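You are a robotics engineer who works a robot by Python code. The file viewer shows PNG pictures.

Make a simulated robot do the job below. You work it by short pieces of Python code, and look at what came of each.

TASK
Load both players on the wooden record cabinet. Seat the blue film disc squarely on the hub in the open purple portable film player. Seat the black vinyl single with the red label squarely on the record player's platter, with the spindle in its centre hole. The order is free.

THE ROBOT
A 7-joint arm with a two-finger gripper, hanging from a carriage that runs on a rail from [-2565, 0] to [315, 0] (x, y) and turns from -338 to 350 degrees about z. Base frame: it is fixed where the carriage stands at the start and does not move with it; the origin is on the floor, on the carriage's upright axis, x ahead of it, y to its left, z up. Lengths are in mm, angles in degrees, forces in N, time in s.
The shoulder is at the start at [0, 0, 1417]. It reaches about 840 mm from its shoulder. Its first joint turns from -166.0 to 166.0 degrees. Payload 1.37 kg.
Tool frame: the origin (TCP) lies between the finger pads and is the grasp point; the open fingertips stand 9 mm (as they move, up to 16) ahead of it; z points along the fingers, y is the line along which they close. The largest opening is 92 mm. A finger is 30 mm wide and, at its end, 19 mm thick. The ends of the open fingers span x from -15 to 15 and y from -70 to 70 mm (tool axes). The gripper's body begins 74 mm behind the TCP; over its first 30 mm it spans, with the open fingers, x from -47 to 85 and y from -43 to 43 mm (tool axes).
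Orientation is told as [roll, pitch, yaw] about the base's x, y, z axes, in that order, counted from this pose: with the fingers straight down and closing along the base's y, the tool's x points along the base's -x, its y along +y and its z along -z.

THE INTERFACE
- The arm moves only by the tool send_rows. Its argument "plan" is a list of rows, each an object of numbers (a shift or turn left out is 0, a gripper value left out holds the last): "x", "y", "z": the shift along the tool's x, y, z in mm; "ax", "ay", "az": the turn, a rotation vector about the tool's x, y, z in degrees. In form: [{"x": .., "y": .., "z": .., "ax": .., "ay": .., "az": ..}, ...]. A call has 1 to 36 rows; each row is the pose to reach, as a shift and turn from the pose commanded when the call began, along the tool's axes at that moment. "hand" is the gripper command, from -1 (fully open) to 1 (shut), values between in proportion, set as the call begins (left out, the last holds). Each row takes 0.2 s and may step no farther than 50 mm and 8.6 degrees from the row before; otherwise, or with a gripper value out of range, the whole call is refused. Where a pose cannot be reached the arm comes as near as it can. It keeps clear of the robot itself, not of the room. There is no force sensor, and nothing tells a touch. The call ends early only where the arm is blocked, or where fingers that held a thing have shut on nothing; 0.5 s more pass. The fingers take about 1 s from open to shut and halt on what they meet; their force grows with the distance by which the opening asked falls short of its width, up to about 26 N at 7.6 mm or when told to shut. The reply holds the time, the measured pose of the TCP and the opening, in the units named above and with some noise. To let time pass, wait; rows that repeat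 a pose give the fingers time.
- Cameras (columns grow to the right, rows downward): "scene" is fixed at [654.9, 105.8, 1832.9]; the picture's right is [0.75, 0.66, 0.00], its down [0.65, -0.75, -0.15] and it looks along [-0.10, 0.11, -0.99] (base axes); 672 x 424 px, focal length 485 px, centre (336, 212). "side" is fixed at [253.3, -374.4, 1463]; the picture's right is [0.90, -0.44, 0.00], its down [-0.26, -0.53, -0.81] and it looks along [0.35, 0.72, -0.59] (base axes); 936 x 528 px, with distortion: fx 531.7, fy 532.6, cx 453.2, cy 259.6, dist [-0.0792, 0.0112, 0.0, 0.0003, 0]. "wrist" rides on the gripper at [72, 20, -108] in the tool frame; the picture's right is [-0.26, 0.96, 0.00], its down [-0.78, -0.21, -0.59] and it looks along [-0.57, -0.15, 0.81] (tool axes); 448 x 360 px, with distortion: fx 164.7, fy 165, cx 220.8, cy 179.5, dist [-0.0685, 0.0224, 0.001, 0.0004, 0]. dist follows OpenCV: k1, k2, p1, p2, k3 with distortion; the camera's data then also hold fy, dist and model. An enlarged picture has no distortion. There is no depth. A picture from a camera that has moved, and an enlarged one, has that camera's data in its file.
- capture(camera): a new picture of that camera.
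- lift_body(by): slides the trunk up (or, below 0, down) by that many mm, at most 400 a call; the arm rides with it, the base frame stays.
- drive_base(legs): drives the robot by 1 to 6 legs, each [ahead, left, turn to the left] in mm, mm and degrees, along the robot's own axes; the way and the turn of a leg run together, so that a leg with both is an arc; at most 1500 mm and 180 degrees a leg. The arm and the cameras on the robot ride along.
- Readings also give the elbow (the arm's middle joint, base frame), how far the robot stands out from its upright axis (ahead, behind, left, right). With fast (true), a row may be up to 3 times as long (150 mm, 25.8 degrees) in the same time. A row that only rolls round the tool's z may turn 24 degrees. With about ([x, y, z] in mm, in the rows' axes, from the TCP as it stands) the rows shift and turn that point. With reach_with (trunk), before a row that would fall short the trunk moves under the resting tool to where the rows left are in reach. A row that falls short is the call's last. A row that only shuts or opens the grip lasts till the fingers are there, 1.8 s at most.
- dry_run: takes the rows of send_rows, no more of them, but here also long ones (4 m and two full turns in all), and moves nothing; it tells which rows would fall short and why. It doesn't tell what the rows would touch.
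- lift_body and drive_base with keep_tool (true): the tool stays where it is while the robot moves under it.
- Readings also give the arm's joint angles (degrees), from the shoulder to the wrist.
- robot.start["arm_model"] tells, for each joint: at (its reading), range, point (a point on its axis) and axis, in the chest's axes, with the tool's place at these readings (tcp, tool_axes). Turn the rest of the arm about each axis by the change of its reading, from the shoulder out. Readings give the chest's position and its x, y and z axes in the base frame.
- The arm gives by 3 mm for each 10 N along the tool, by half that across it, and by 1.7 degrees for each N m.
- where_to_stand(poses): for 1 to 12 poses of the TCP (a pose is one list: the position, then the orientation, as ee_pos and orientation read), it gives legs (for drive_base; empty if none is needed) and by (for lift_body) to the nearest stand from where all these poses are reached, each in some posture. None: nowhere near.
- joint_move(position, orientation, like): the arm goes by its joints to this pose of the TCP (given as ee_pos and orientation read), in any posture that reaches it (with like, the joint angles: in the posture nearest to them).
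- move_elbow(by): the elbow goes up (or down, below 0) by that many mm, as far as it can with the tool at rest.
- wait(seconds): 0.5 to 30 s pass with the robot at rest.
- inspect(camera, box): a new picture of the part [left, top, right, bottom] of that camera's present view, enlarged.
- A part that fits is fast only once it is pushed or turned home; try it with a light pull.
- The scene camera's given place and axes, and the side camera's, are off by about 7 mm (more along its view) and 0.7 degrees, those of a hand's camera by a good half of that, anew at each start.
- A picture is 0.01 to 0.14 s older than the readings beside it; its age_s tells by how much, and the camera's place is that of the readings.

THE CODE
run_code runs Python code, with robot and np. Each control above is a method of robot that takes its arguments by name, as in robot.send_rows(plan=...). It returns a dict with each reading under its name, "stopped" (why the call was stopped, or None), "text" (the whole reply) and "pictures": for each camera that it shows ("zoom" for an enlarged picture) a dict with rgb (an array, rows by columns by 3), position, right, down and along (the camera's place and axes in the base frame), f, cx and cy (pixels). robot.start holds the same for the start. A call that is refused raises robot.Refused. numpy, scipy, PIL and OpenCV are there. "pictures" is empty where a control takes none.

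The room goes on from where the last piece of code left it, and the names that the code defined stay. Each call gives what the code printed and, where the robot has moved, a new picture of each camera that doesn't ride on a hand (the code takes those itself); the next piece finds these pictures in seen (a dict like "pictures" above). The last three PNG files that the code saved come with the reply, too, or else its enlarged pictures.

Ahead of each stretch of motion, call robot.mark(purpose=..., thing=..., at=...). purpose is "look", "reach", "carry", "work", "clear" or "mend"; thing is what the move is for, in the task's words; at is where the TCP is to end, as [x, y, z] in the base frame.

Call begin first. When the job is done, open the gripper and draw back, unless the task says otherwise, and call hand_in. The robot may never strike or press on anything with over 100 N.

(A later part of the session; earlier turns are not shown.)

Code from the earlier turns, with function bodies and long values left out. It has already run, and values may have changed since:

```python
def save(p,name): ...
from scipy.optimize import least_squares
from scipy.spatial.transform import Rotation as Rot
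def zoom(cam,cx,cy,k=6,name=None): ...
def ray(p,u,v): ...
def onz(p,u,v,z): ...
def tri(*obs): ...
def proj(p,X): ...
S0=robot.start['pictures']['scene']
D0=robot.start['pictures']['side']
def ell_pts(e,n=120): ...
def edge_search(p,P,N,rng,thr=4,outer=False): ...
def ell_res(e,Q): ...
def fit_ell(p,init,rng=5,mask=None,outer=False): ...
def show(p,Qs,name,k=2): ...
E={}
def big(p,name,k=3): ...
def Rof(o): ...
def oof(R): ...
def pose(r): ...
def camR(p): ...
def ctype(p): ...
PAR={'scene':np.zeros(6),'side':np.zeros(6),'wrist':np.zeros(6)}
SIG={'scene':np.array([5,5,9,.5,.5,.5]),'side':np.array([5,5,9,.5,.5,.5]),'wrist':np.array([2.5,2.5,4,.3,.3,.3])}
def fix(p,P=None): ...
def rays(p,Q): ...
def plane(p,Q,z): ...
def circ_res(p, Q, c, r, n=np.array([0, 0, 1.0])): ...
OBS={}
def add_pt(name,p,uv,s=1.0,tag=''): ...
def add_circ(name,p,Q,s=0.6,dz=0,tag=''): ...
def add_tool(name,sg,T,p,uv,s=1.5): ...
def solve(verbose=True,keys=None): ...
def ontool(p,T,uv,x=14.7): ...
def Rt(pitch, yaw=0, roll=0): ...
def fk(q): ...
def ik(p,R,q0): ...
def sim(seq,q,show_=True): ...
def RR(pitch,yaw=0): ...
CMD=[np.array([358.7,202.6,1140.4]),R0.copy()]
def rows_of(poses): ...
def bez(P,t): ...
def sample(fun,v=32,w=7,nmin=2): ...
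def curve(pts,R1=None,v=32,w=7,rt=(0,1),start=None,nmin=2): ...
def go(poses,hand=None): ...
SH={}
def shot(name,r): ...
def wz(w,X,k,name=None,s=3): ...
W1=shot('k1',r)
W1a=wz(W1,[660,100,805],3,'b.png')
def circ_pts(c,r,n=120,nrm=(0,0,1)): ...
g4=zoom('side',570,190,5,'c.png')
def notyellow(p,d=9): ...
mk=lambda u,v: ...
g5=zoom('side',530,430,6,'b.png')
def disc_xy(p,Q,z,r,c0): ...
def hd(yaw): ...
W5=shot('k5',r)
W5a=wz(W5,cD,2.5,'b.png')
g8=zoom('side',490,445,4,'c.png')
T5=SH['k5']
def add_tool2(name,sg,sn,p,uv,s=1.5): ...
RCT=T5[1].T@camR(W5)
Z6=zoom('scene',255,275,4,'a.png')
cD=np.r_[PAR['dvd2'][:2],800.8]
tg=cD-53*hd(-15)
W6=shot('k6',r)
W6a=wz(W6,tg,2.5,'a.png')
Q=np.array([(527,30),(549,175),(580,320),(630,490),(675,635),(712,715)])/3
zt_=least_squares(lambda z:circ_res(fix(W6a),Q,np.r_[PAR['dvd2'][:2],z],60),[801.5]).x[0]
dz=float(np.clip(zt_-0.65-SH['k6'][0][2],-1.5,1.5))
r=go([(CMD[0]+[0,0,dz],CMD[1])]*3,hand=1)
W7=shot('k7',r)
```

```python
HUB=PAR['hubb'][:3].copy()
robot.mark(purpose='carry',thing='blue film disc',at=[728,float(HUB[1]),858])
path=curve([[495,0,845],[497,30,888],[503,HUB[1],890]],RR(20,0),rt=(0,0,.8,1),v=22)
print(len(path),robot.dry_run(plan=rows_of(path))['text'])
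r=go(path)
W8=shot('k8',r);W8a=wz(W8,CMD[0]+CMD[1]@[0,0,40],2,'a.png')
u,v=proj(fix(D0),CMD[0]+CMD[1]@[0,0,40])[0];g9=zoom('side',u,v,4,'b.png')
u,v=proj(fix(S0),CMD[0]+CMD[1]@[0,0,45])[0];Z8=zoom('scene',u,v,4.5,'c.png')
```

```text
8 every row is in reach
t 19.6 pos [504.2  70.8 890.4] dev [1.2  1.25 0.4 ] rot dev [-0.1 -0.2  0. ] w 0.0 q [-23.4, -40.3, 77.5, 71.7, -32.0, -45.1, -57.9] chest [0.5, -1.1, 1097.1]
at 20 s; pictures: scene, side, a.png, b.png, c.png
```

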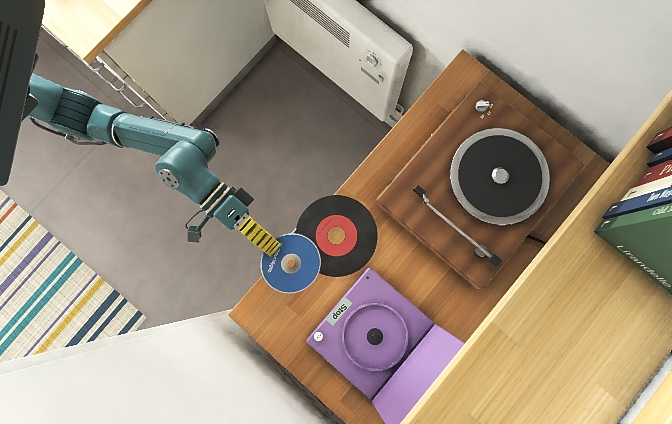

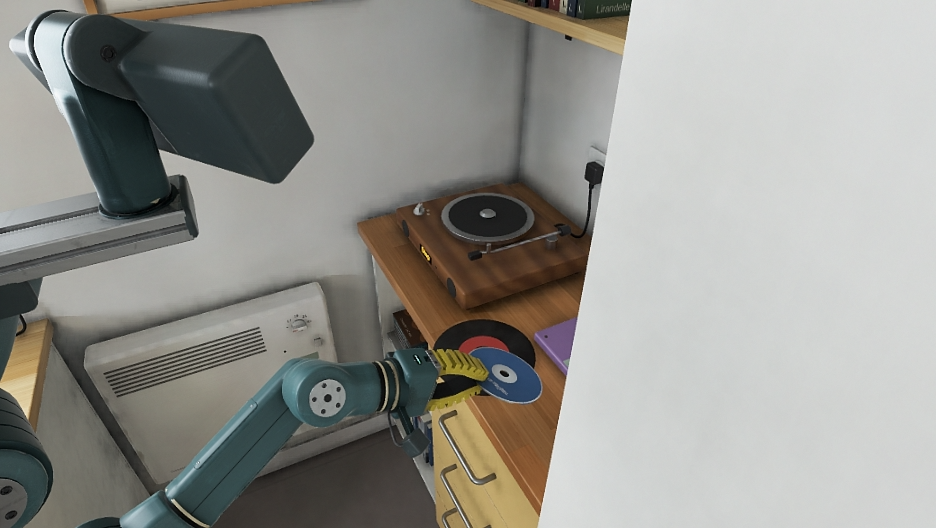

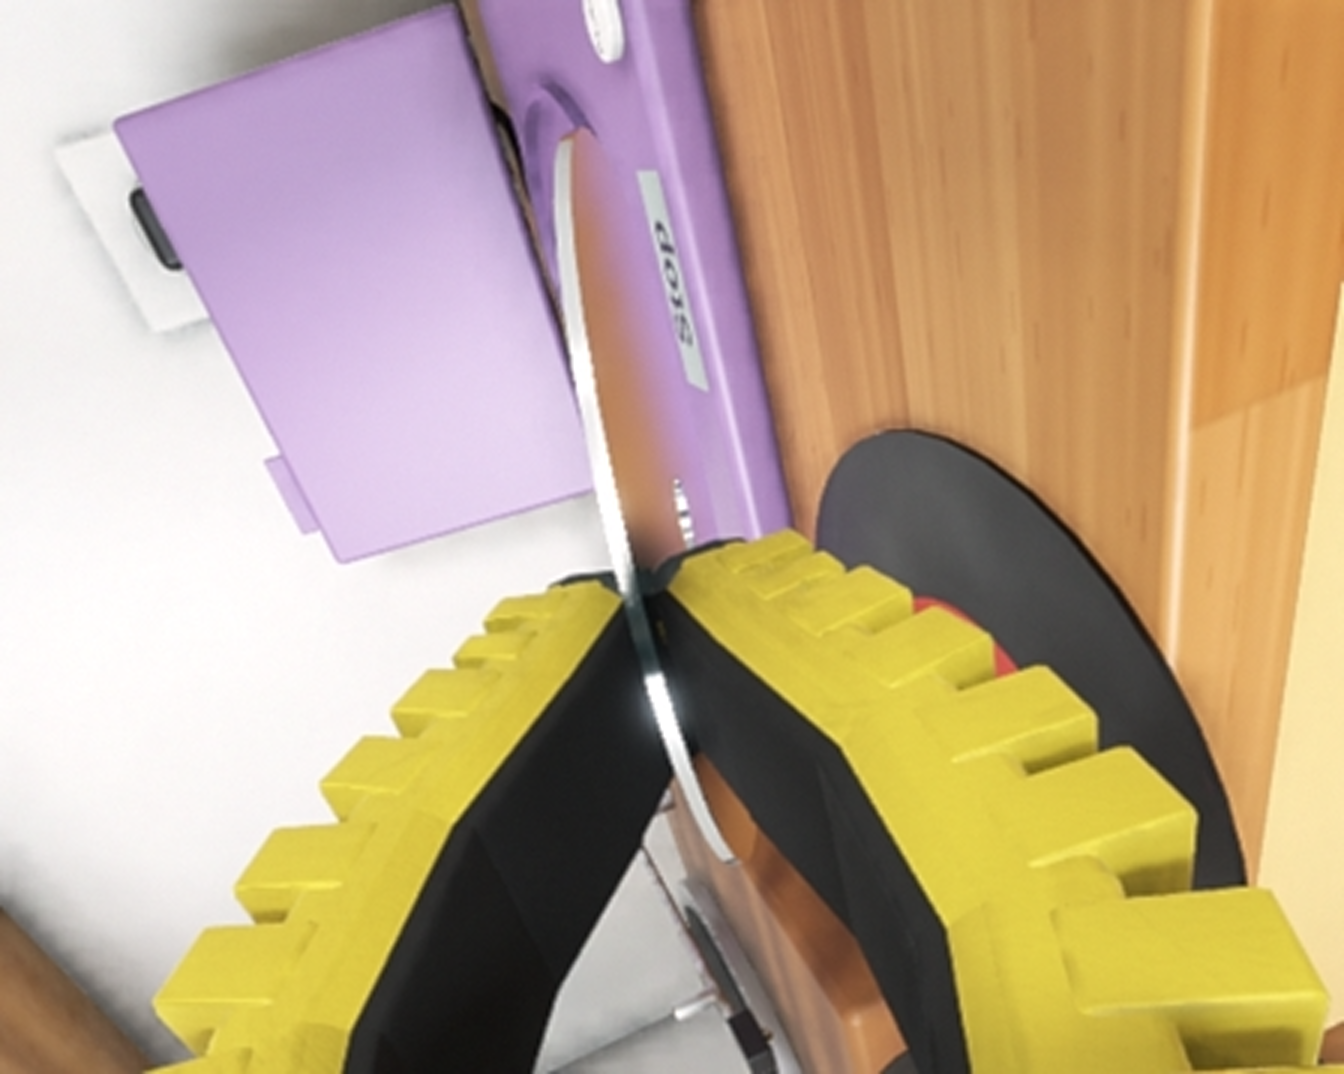

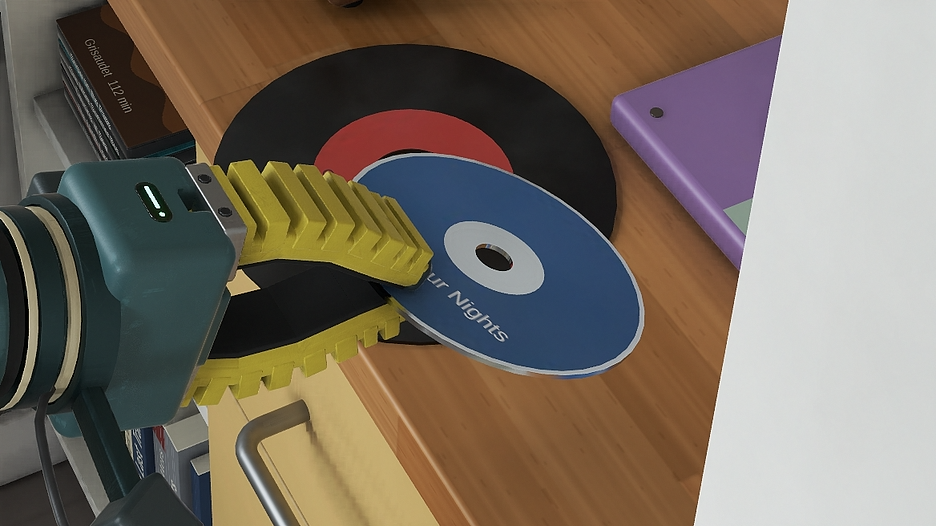

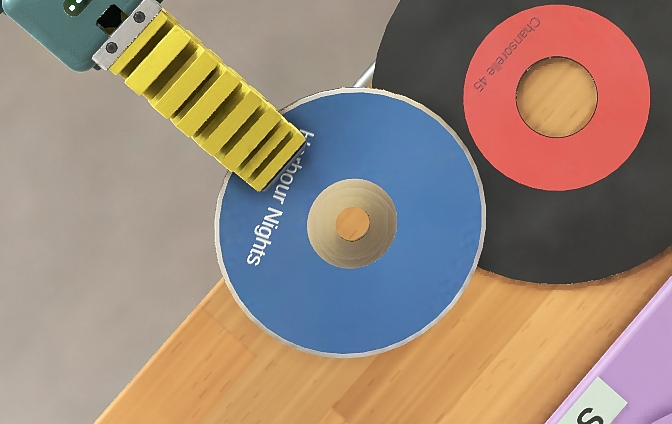

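```python
print(r['text'])
e,Q=fit_ell(Z6,((754/2,565/2),(153/2,155/2),0),3)
x=least_squares(lambda c:circ_res(fix(Z6),Q,np.r_[c[:2],801.4],c[2]),[545,-13,20]).x;print('inner label',x);RIN=x[2]
def nrm_of(a,b): return Rot.from_euler('xy',[a,b],degrees=True).apply([0,0,1])
def disc6(obs,x0,prior=None):
    f=lambda x:np.concatenate([circ_res(fix(p),Q[np.linspace(0,len(Q)-1,min(20,len(Q))).astype(int)],x[:3],rr,nrm_of(*x[3:])) for p,Q,rr in obs]+([prior(x)] if prior else []))
    s=least_squares(f,x0,loss='soft_l1');return s.x,s.fun.std()
_,Qa=fit_ell(Z8,((352,223.5),(90,90),0),3)
_,Qb=fit_ell(g9,[(444,243),(470,221),(520,236),(544,275),(515,295),(470,281)],3)
ny=notyellow(Z8,5);_,Qc=fit_ell(Z8,((351,222.5),(271,271),0),3,mask=ny,outer=True)
Qw=np.array([(555,200),(565,340),(592,490),(645,680),(690,810)])/3
x,s=disc6([(Z8,Qa,RIN),(g9,Qb,RIN),(Z8,Qc,60),(W8a,Qw,60)],[553,70,872,0,20]);print(x,s)
T8=SH['k8'];print('in tool',T8[1].T@(x[:3]-T8[0]))
print('head',tri((fix(S0),10,185),(fix(D0),277,183)))
print('lid corners',tri((fix(W8a),115/3,124/3),(fix(W1),328/3,540/3)))
```

```text
t: 19.6
ee_pos: [504.2, 70.8, 890.4]
orientation: [-70.2, 0.1, 90.0]
width: 0.0
joint angles: [-23.4, -40.3, 77.5, 71.7, -32.0, -45.1, -57.9]
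elbow: [21.0, 7.6, 873.0]
joints allow a turn about the tool's z of: [230.0, -120.0]
trunk travel left (down, up): [-131.0, 529.0]
robot x, y, heading: [-1.0, -3.5, -0.0]
stands out: [522.0, 175.0, 175.0, 112.0]
chest position: [0.5, -1.1, 1097.1]
chest axes: [[1.0, 0.0, 0.0], [0.0, 1.0, 0.0], [0.0, 0.0, 1.0]]
inner label [545.57 -13.17  19.98]
[553.99  70.38 870.52  -0.03  22.72] 1.3917766264046212
in tool [ 0.38  1.84 53.58]
head (array([ 294.17,  -52.86, 1297.91]), [7.1, 7.1])
lid corners (array([887.73, -26.75, 962.32]), [0.4, 0.4])
at 20 s; pictures: none, as the robot has not moved
```

```python
r=robot.drive_base(legs=[[215,0,0]]);print(r['text'])
W9=shot('k9',r);T9=SH['k9'];W9a=wz(W9,HUB+[0,0,10],2.5,'a.png')
Z9=zoom('scene',370,333,4.5,'c.png')
```

```text
t: 21.1
ee_pos: [726.4, 70.9, 892.1]
orientation: [-70.2, 0.0, 89.8]
width: 0.0
joint angles: [-23.3, -40.3, 77.5, 71.7, -32.0, -45.0, -57.8]
elbow: [239.2, 6.5, 872.6]
trunk travel left (down, up): [-135.0, 525.0]
robot x, y, heading: [220.5, -1.8, -0.0]
stands out: [524.0, 173.0, 174.0, 112.0]
chest position: [221.5, -0.4, 1095.9]
chest axes: [[1.0, 0.0, 0.0016], [0.0, 1.0, 0.0], [-0.0016, 0.0, 1.0]]
at 21 s; pictures: scene, side, a.png, c.png
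```

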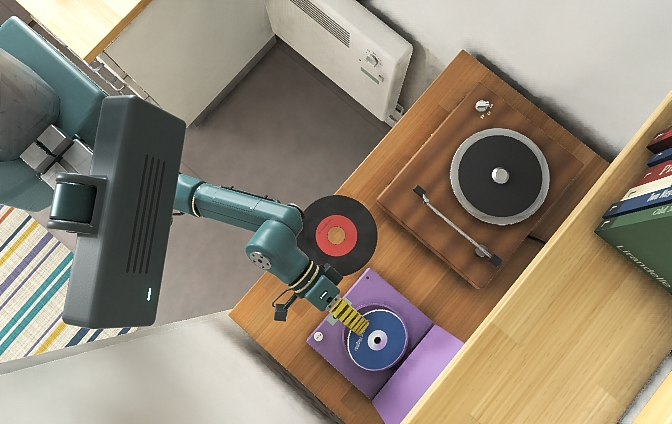

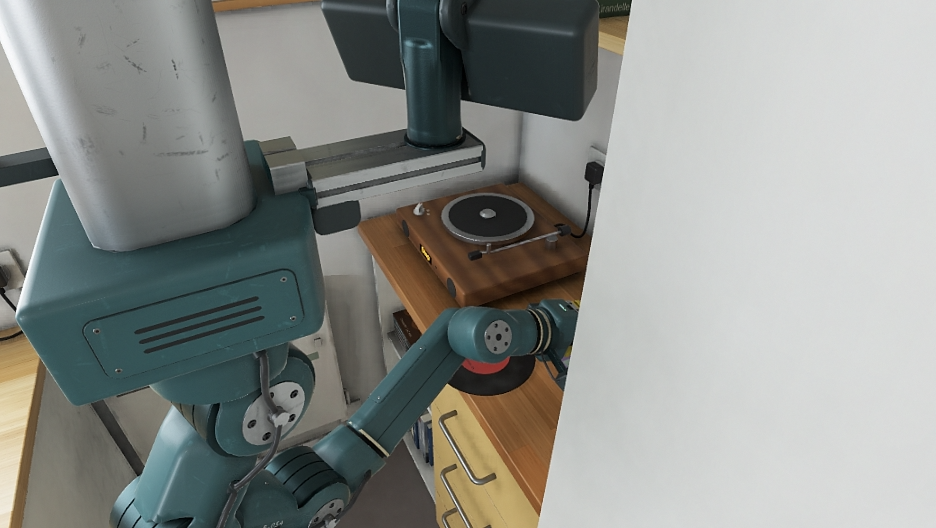

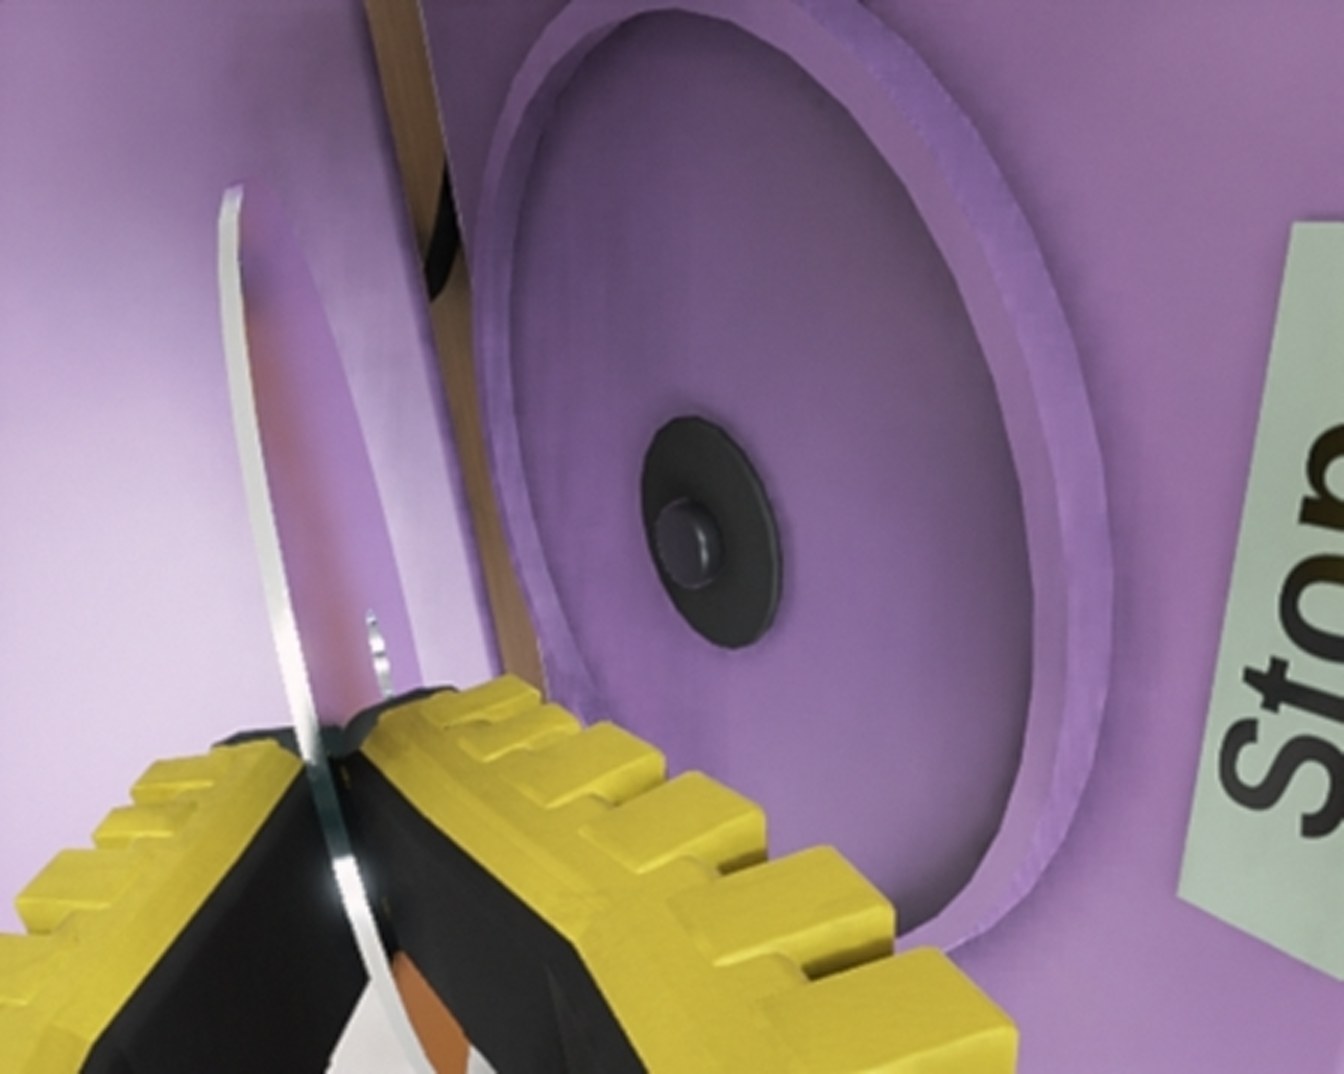

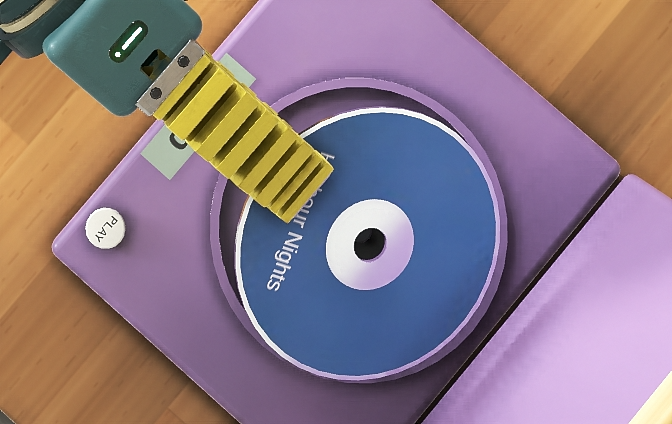

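```python
SIG['k9']=np.array([2,2,2,.15,.15,.15])
W9b=wz(W9,HUB,6)
im=np.clip((W9b['rgb'].astype(float)/255)**0.6*255,0,255).astype(np.uint8);big({'rgb':im},'a.png')
_,Q=fit_ell(W9a,np.array([(690,416),(641,490),(660,580),(730,648),(779,560),(755,465)])/3,2)
add_circ('hubb',W9a,Q,.7)
add_circ('ringi',W9a,np.array([(672,9),(800,62),(900,178),(985,350),(1032,560),(1025,745),(985,862),(935,918),(497,250),(500,400),(540,90)])/3,1.)
add_circ('ringb',W9a,np.array([(915,55),(1025,225),(1100,470),(1112,620),(1085,785)])/3,1.)
add_pt('st2',W9a,(1293/3,222/3),1);add_pt('st3',W9a,(1178/3,897/3),1)
del OBS['ringi:wristk2']
add_tool2('screwC',(-1,-1,1),'k9',Z9,(183,61.5));add_tool2('screwC',(1,-1,1),'k9',Z9,(156,93.5))
add_tool2('screwC',(-1,-1,1),'k8',Z8,(139,16));add_tool2('screwC',(1,-1,1),'k8',Z8,(111.5,48))
add_tool2('screwC',(-1,-1,1),'k8',g9,(205,179));add_tool2('screwC',(1,-1,1),'k8',g9,(225,211))
solve(keys=['scene','side','wrist','vin','mat','hubb','ringo','ringi','ringb','st2','st3','screwC','k9'])
print('true shift of hand',camR(W9)@PAR['k9'][:3])
_,Qa=fit_ell(Z9,((370,245),(87,91),20),3)
_,Qc=fit_ell(Z9,[(235,240),(300,131),(385,107),(470,150),(501,240),(455,345),(365,379),(275,340)],2,mask=notyellow(Z9,5),outer=True)
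Qw=np.array([(219,250),(228,400),(258,570),(285,700),(335,870),(385,1015)])/3
x9,s=disc6([(Z9,Qa,RIN),(Z9,Qc,60),(W9a,Qw,60)],[776,70,872,0,22]);print(x9,s)
print('in tool',T9[1].T@(x9[:3]-T9[0]-camR(W9)@PAR['k9'][:3]))
```

```text
scene [ 2.81  0.64  5.46 -0.22 -0.81  0.24] +- [1.66 1.52 1.35 0.09 0.1  0.09]
side [ 1.02 -0.96  8.    0.18  0.02  0.3 ] +- [0.93 0.87 0.96 0.06 0.08 0.07]
wrist [-0.67  1.05 11.29  0.22 -0.25 -0.14] +- [0.27 0.45 0.56 0.06 0.06 0.09]
vin [579.86 175.16 800.33  87.53] +- [0.45 0.45 0.66 0.15]
mat [755.56 480.34 861.7   84.87] +- [0.82 0.8  0.75 0.14]
hubb [774.66  69.79 818.61  16.97] +- [0.57 0.59 0.66 0.07]
ringo [774.59  69.86 822.41  66.87] +- [0.58 0.6  0.65 0.15]
ringi [774.37  69.85 822.17  62.5 ] +- [0.58 0.6  0.65 0.15]
ringb [774.66  69.84 817.5   66.86] +- [0.61 0.63 0.7  0.24]
st2 [696.44  29.74 818.39] +- [0.6  0.56 0.74]
st3 [696.52  89.84 817.85] +- [0.56 0.57 0.75]
screwC [  8.2   40.95 -79.66] +- [0.2  0.42 0.5 ]
k9 [ 0.59 -0.74 -0.83  0.05 -0.02 -0.13] +- [0.7  0.59 0.64 0.12 0.13 0.14]
big: {'hubb:wristk9': 2.0, 'ringi:wristk9': 3.2}
true shift of hand [-0.52 -0.89 -0.73]
[776.73  70.13 872.08   0.16  21.44] 2.1292618420144716
in tool [-0.3   0.93 54.38]
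at 21 s; pictures: a.png
```

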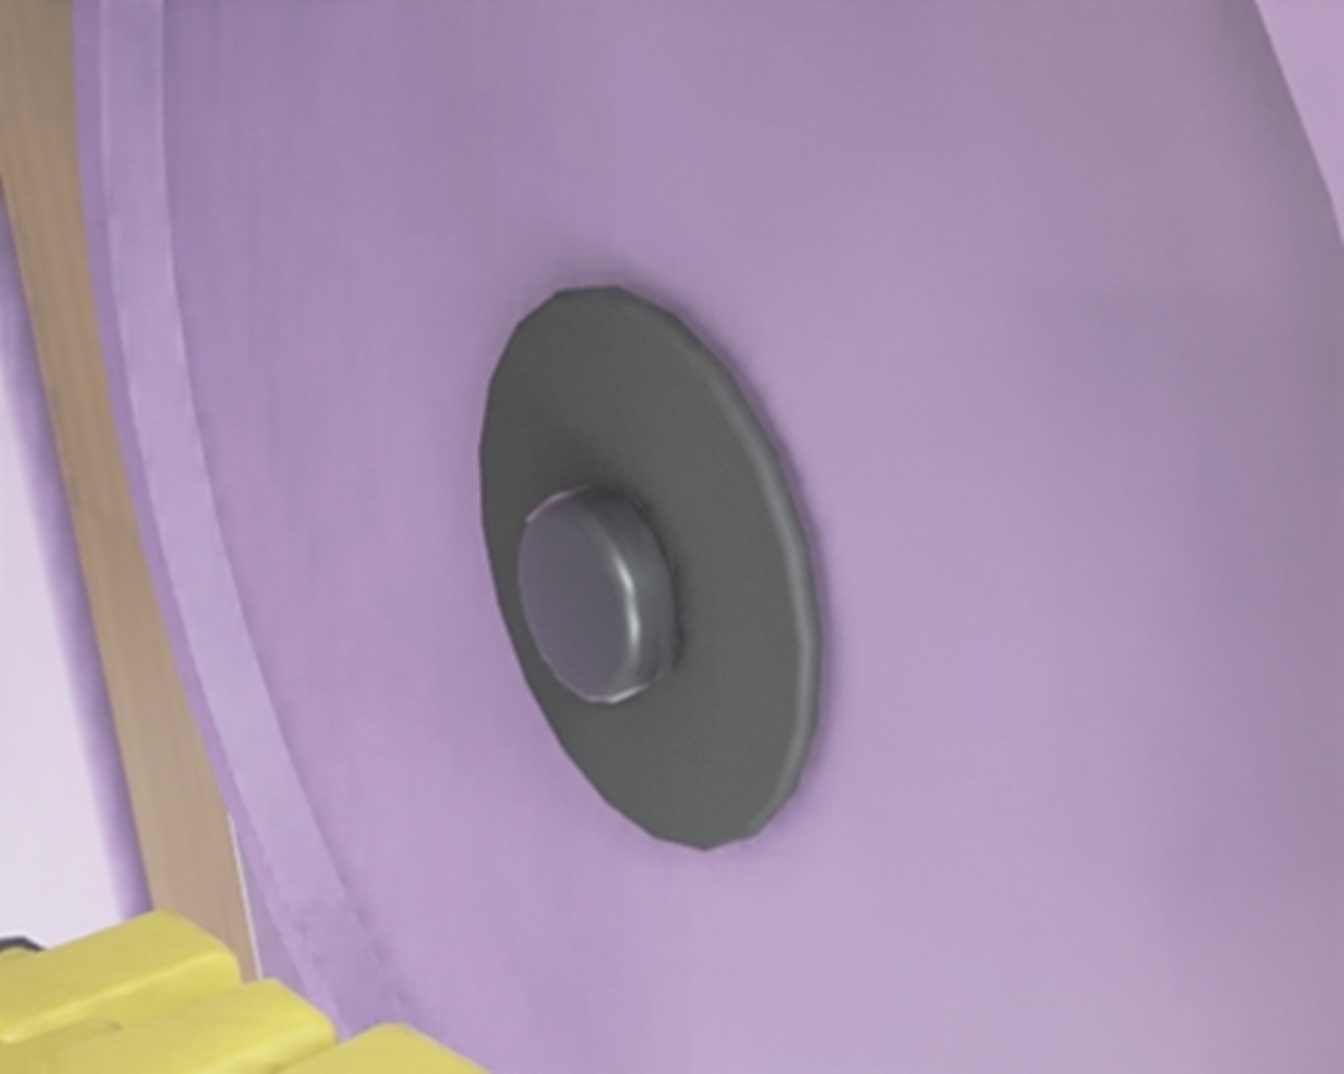

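```python
HUB=PAR['hubb'][:3].copy()
CMD[0]=T9[0]+camR(W9)@PAR['k9'][:3];print(CMD[0])
tg=CMD[0]+[2.1,-0.3,-30.1]
robot.mark(purpose='carry',thing='blue film disc',at=list(map(float,tg)))
r=go(curve([tg+[0,0,12],tg],v=10))
W10=shot('k10',r);T10=SH['k10'];W10a=wz(W10,HUB+[0,0,10],2.2,'a.png')
Z10=zoom('scene',375,337,6,'c.png')
_,Qa=fit_ell(Z10,proj(fix(Z10),circ_pts(x9[:3]+[2,-.3,-30.1],RIN,12,nrm_of(0,22))),5)
_,Qc=fit_ell(Z10,proj(fix(Z10),circ_pts(x9[:3]+[2,-.3,-30.1],60,12,nrm_of(0,22))),3,mask=notyellow(Z10,6),outer=True)
x10,s=disc6([(Z10,Qa,RIN)],[778,70,841,0,22],prior=lambda x:np.array([x[2]-841.4,x[3],x[4]-22])*5);print(x10,s,'far edge',x10[0]+60*np.cos(np.radians(22))-.45)
```

```text
[725.88  70.01 891.37]
t 22.3 pos [726.9  69.6 860. ] dev [-1.08 -0.11 -1.27] rot dev [-0.1 -0.3 -0.2] w 0.0 q [-22.7, -39.3, 73.2, 70.1, -34.3, -40.6, -54.6] chest [220.7, 0.2, 1095.9]
[777.35  69.28 841.4   -0.    21.98] 0.12953379065530615 far edge 832.5300769691422
at 22 s; pictures: scene, side, a.png, c.png
```

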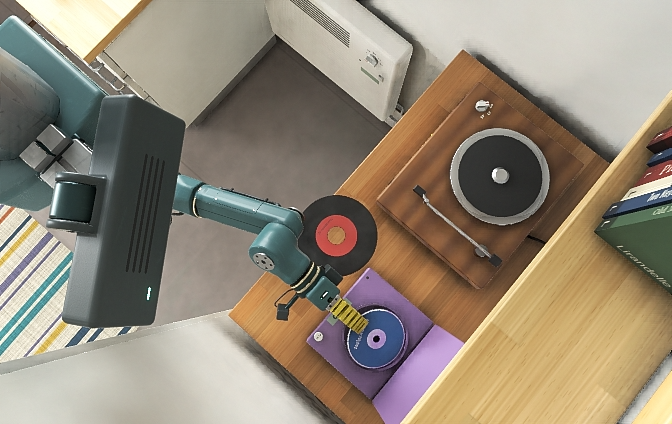

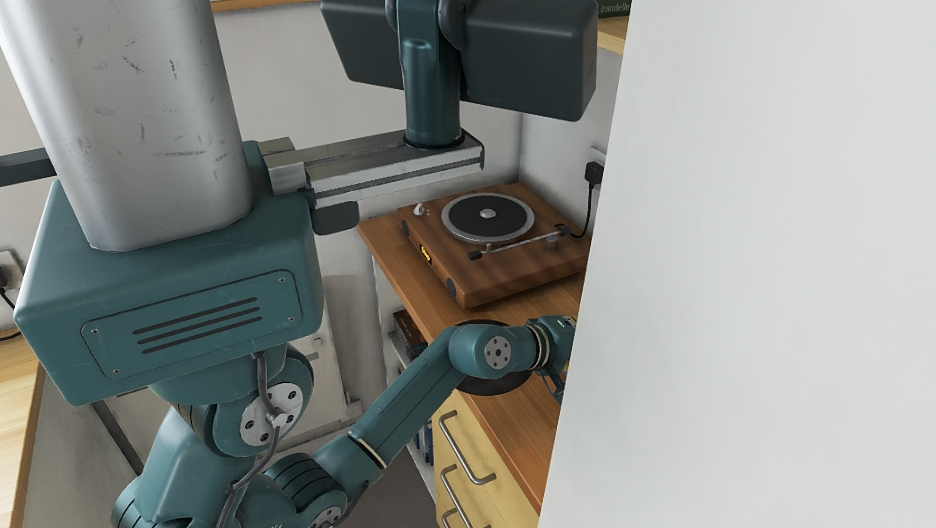

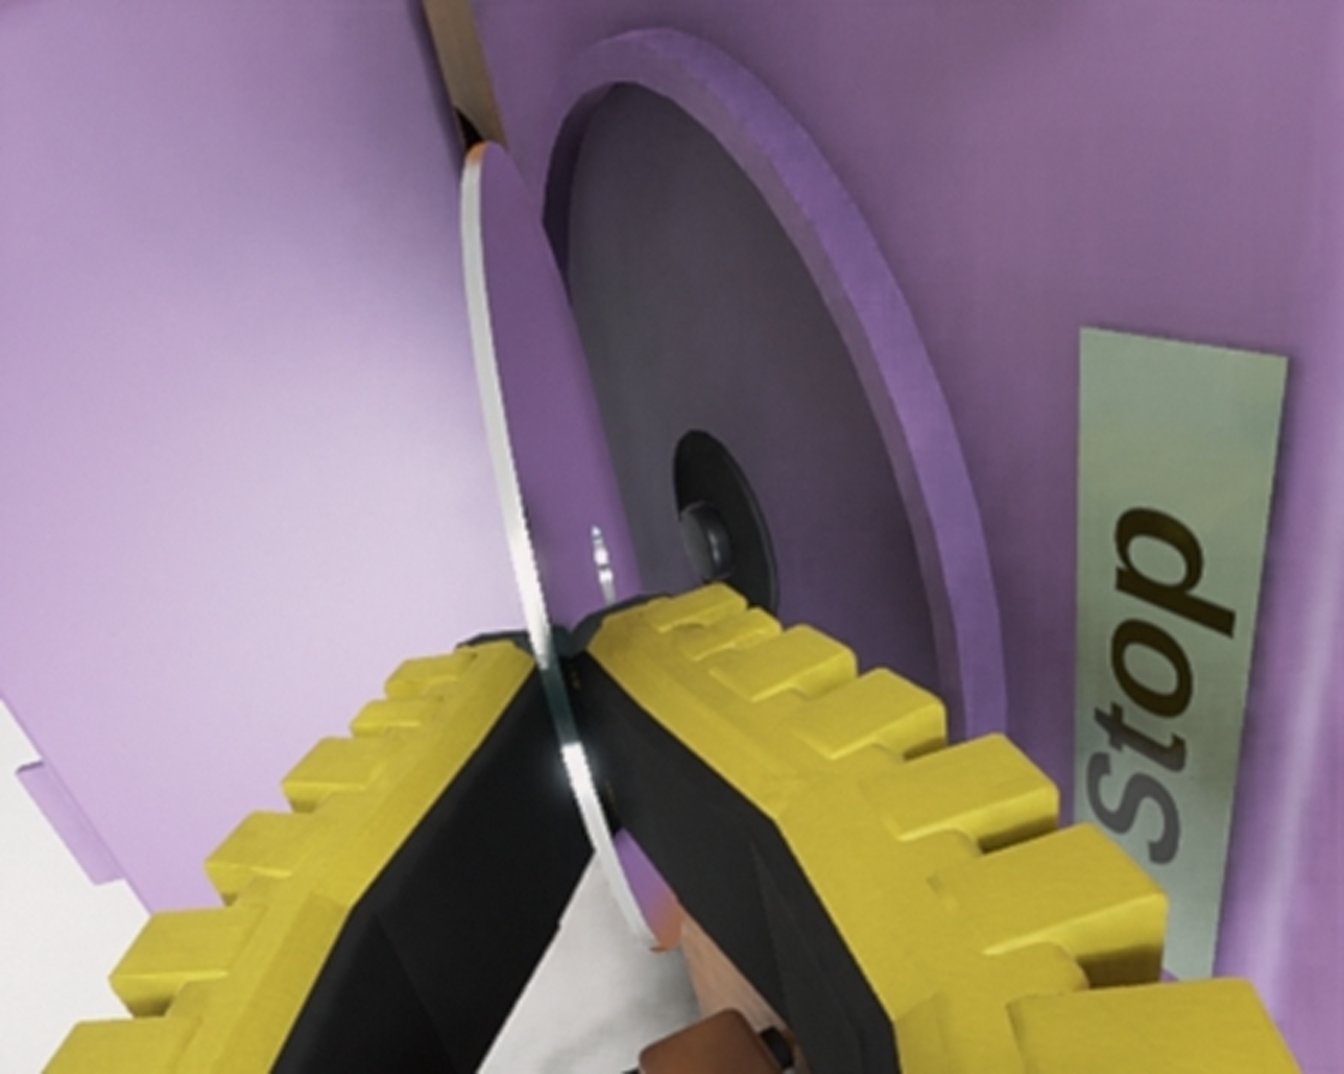

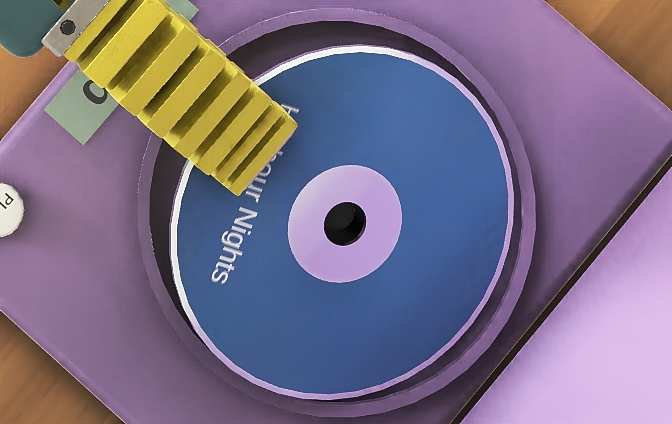

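```python
bias=np.array([1.1,0.3,1.0]);piv=np.array([0,16.1,-4.7])
p0=np.array([728.5,70.0,861.3]);rim0=p0+RR(20)@piv;rim1=np.array([717.8,70.0,846.1]);print(rim0)
f=lambda t:(rim0*(1-t)+rim1*t-RR(20+34*t)@piv+bias,RR(20+34*t))
path=[(p0+bias,RR(20))]+sample(f,v=8,w=5.5)
print(len(path),robot.dry_run(plan=rows_of(path))['text'])
robot.mark(purpose='carry',thing='blue film disc',at=list(map(float,path[-1][0]-bias)))
r=go(path,hand=0.35)
W11=shot('k11',r);T11=SH['k11'];W11a=wz(W11,HUB+[-25,0,10],2.2,'a.png')
Z11=zoom('scene',375,337,6,'c.png')
_,Qa=fit_ell(Z11,proj(fix(Z11),circ_pts([776,70,833],RIN,12,nrm_of(0,14))),8)
x11,s=disc6([(Z11,Qa,RIN)],[778,70,833,0,14],prior=lambda x:np.array([x[2]-833,x[3],x[4]-14])*5);print(x11,s,'far edge',x11[0]+60*np.cos(np.radians(14))-.3)
```

```text
[718.58  70.   847.78]
9 every row is in reach
t 24.7 pos [734.   69.9 852.6] dev [-0.69 -0.4  -0.16] rot dev [-0.2 -0.3 -0.1] w 31.0 q [-19.4, -17.2, 85.6, 47.9, -11.6, -81.8, -72.6] chest [220.7, 0.2, 1095.9]
[776.02  69.87 833.01   0.02  13.94] 3.4690769414287095 far edge 833.9387344514597
at 25 s; pictures: scene, side, a.png, c.png
```

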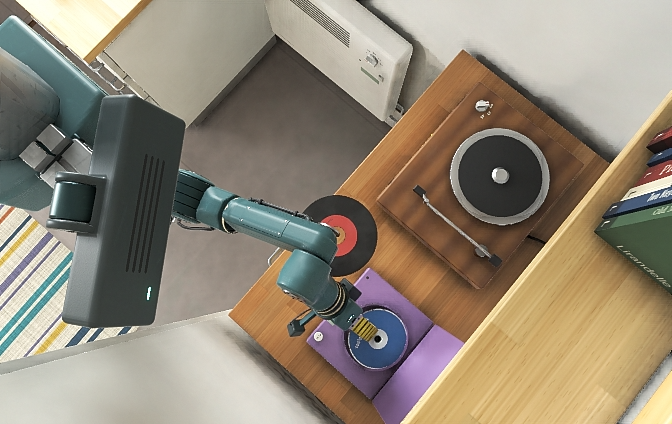

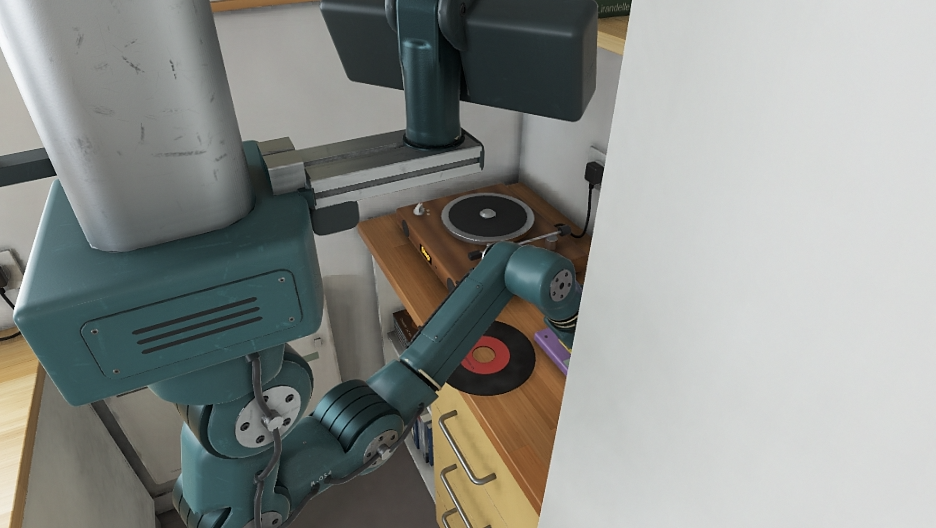

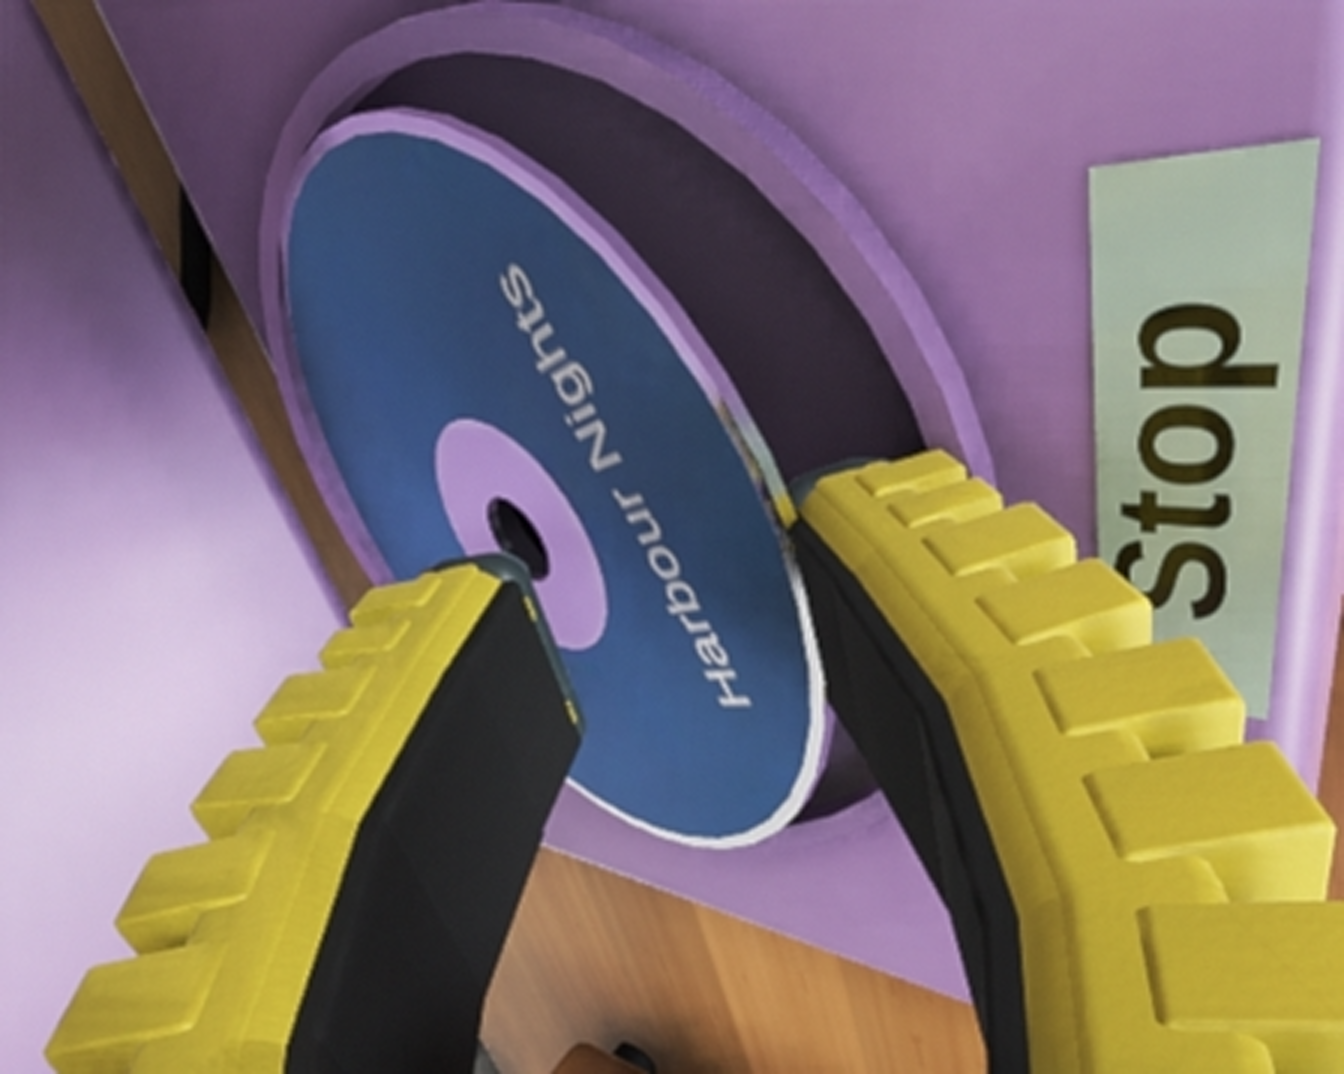

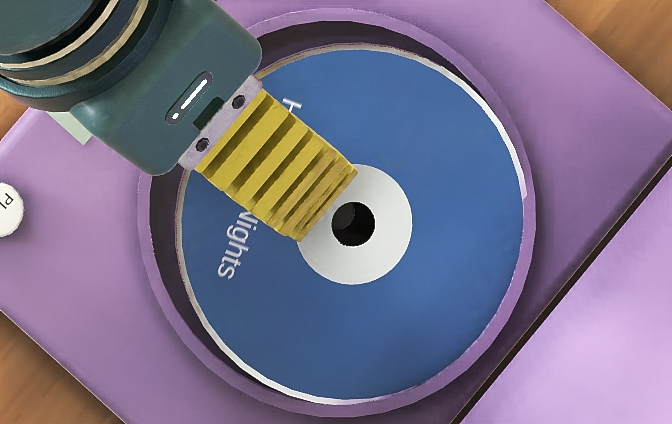

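```python
ny=notyellow(Z11,5)
_,Qa=fit_ell(Z11,((354,224),(117,121),0),3,mask=ny)
_,Qw=fit_ell(W11a,np.array([(463,418),(433,465),(455,545),(580,650),(607,610),(560,490),(510,435)])/3,2,mask=lambda u,v:v<180 or u>193)
_,Qw2=fit_ell(W11a,np.array([(385,132),(290,220),(305,400),(375,560),(700,835),(808,690),(740,440),(560,205)])/3,2,mask=lambda u,v:v<180 or u>200)
e,Q=fit_ell(Z6,((754/2,567/2),(442/2,449/2),0),1.5)
RL=least_squares(lambda c:circ_res(fix(Z6),Q,np.r_[c[:2],801.4],c[2]),[545,-13,58]).x[2];print('label r',RL)
SIG['k11']=np.array([1,1,1,.15,.15,.15])
add_pt('st2',W11a,(1088/3,168/3),1);add_pt('st1',W11a,(1319/3,137/3),1)
add_circ('ringi',W11a,np.array([(480,52),(620,95),(750,187),(860,315),(920,440),(850,808)])/3,1.)
solve(keys=['k11','hubb'])
x11,s=disc6([(Z11,Qa,RIN),(W11a,Qw,RIN),(W11a,Qw2,RL)],[778,70,833,0,14]);print(x11,s)
print('far edge',x11[0]+60*np.cos(np.radians(x11[4])),x11[2]-60*np.sin(np.radians(x11[4])))
P_=circ_pts(x11[:3],60,120,nrm_of(*x11[3:]))
show(Z11,[proj(fix(Z11),P_)],'a.png',2);show(W11a,[proj(fix(W11a),P_)],'b.png',3)
wz(W11,[833,60,820],6,'c.png');
```

```text
label r 57.8656158994693
k11 [ 0.26 -0.9   0.84  0.05  0.    0.02] +- [0.54 0.59 0.71 0.14 0.14 0.14]
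hubb [774.46  69.86 818.85  16.96] +- [0.53 0.55 0.64 0.07]
big: {'ringi:wristk9': 3.3}
[780.85  70.63 828.14   0.97   8.87] 0.7452456829236108
far edge 840.1370089631807 818.8955925406585
at 25 s; pictures: a.png, b.png, c.png
```

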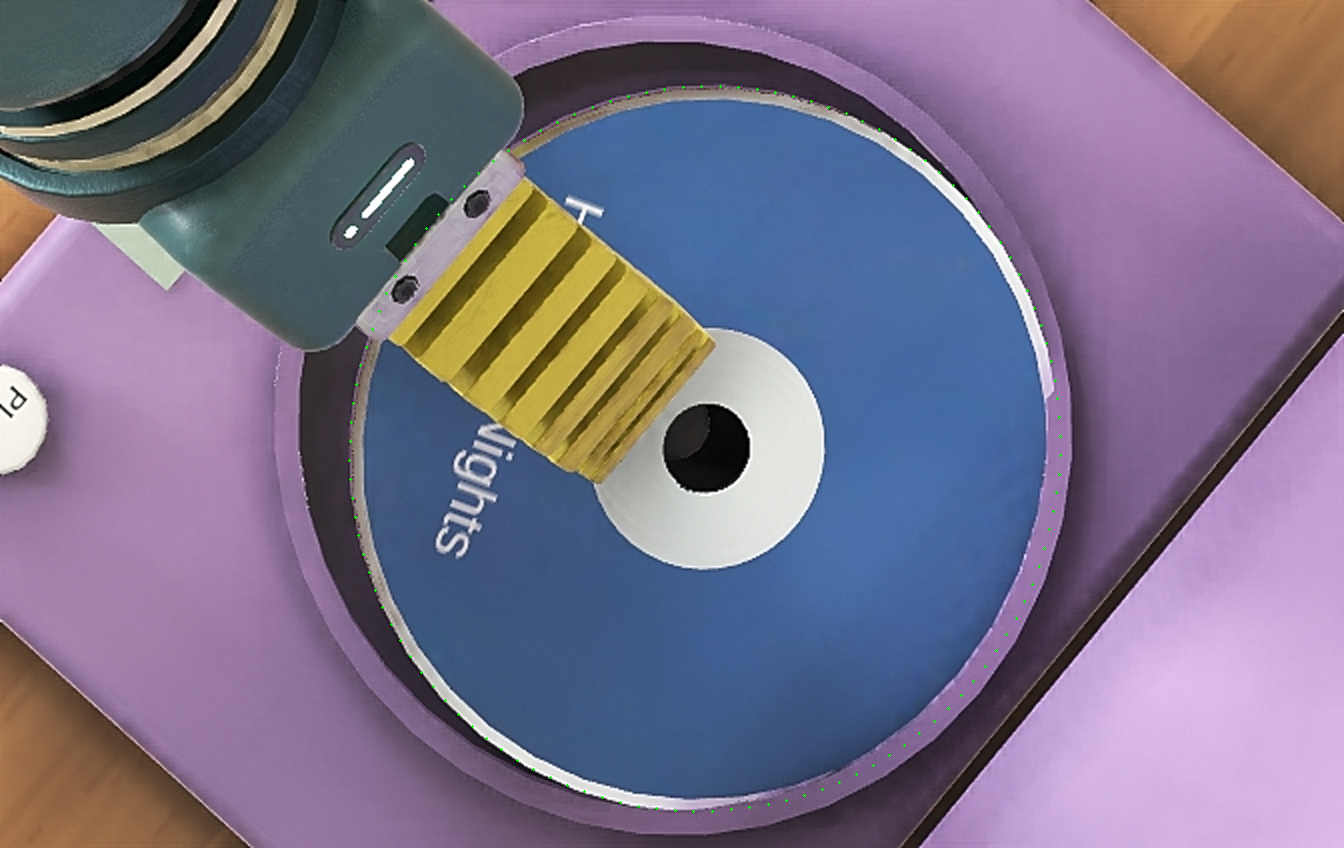

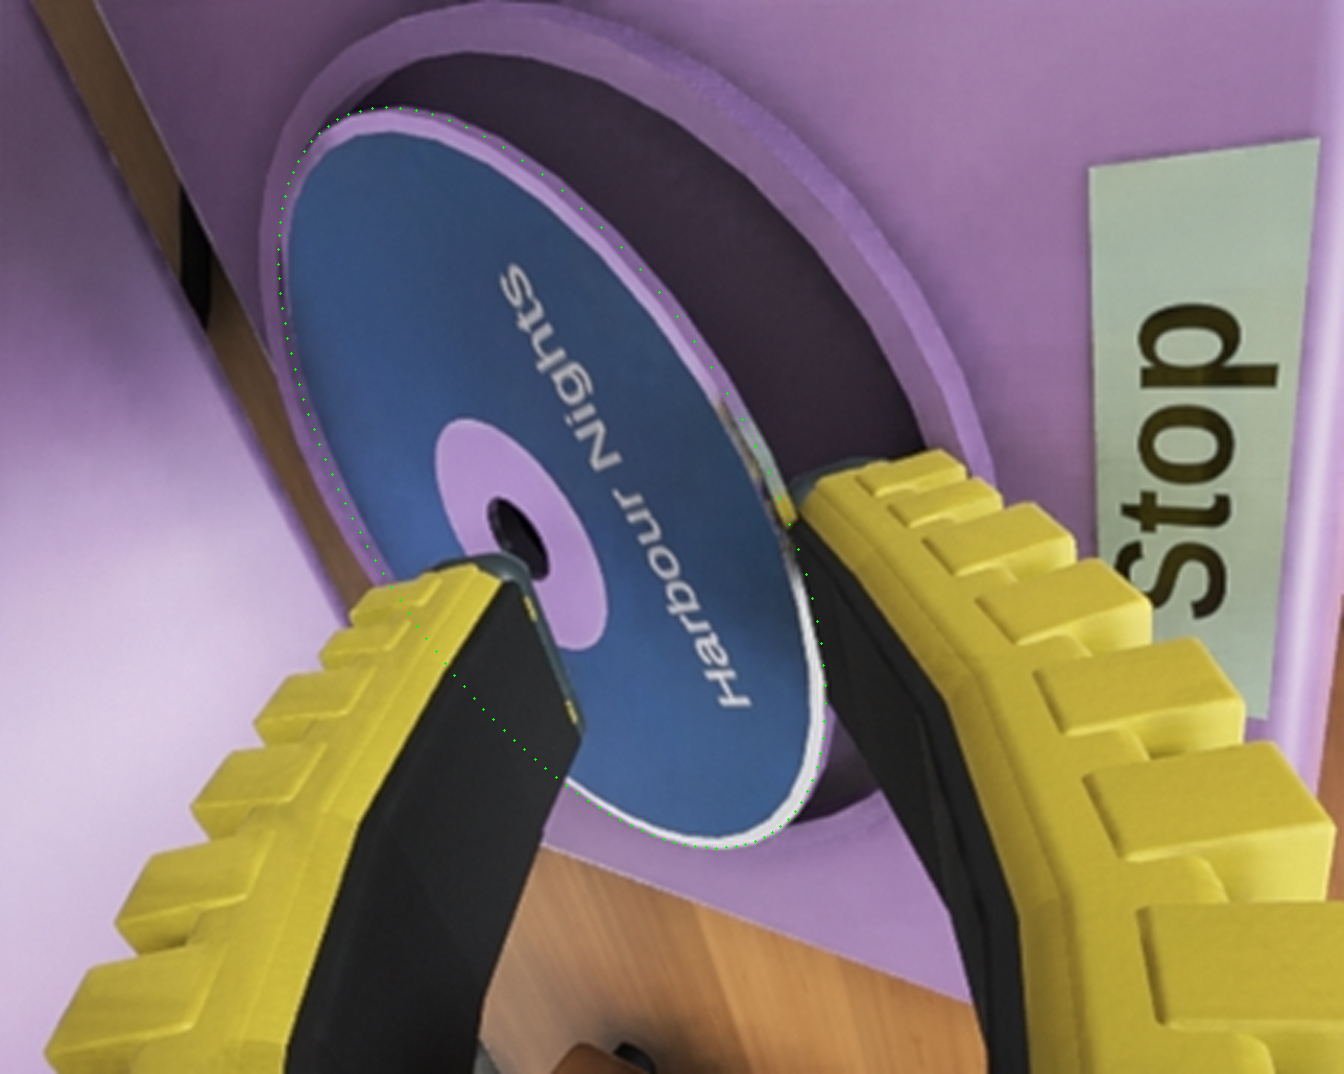

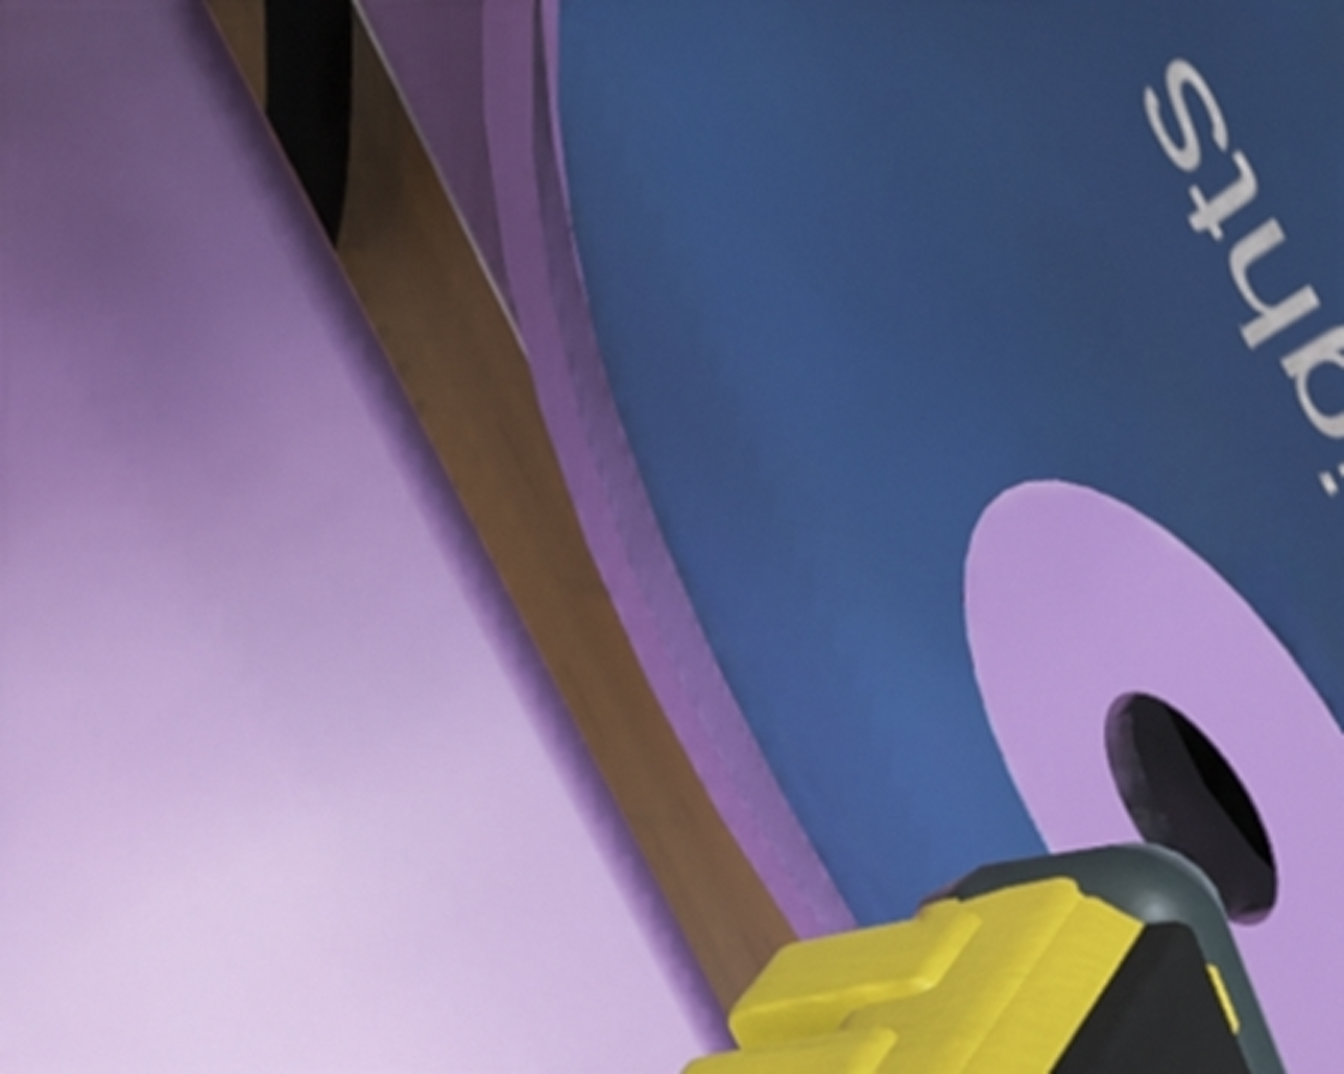

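```python
path=curve([[716,70,851],[722,70,878],[775,70,868],[775,70,852]],RR(90),rt=(0,0,.7,1),v=10,w=5.5)
print(len(path),robot.dry_run(plan=rows_of(path))['text'])
robot.mark(purpose='reach',thing='blue film disc',at=[775,70,838])
r=go(path)
W12=shot('k12',r);T12=SH['k12'];W12a=wz(W12,HUB+[0,-12,0],1.6,'a.png');W12b=wz(W12,HUB,4.5,'b.png')
Z12=zoom('scene',375,337,5,'c.png')
```

```text
10 every row is in reach
t 27.2 pos [773.   70.4 853.4] dev [-2.   0.4  1.4] rot dev [-0.1 -0.2  0.1] w 31.0 q [-13.6, 44.9, 48.6, 12.2, -0.2, -105.4, -76.5] chest [220.9, 0.2, 1095.9]
at 27 s; pictures: scene, side, a.png, b.png, c.png
```

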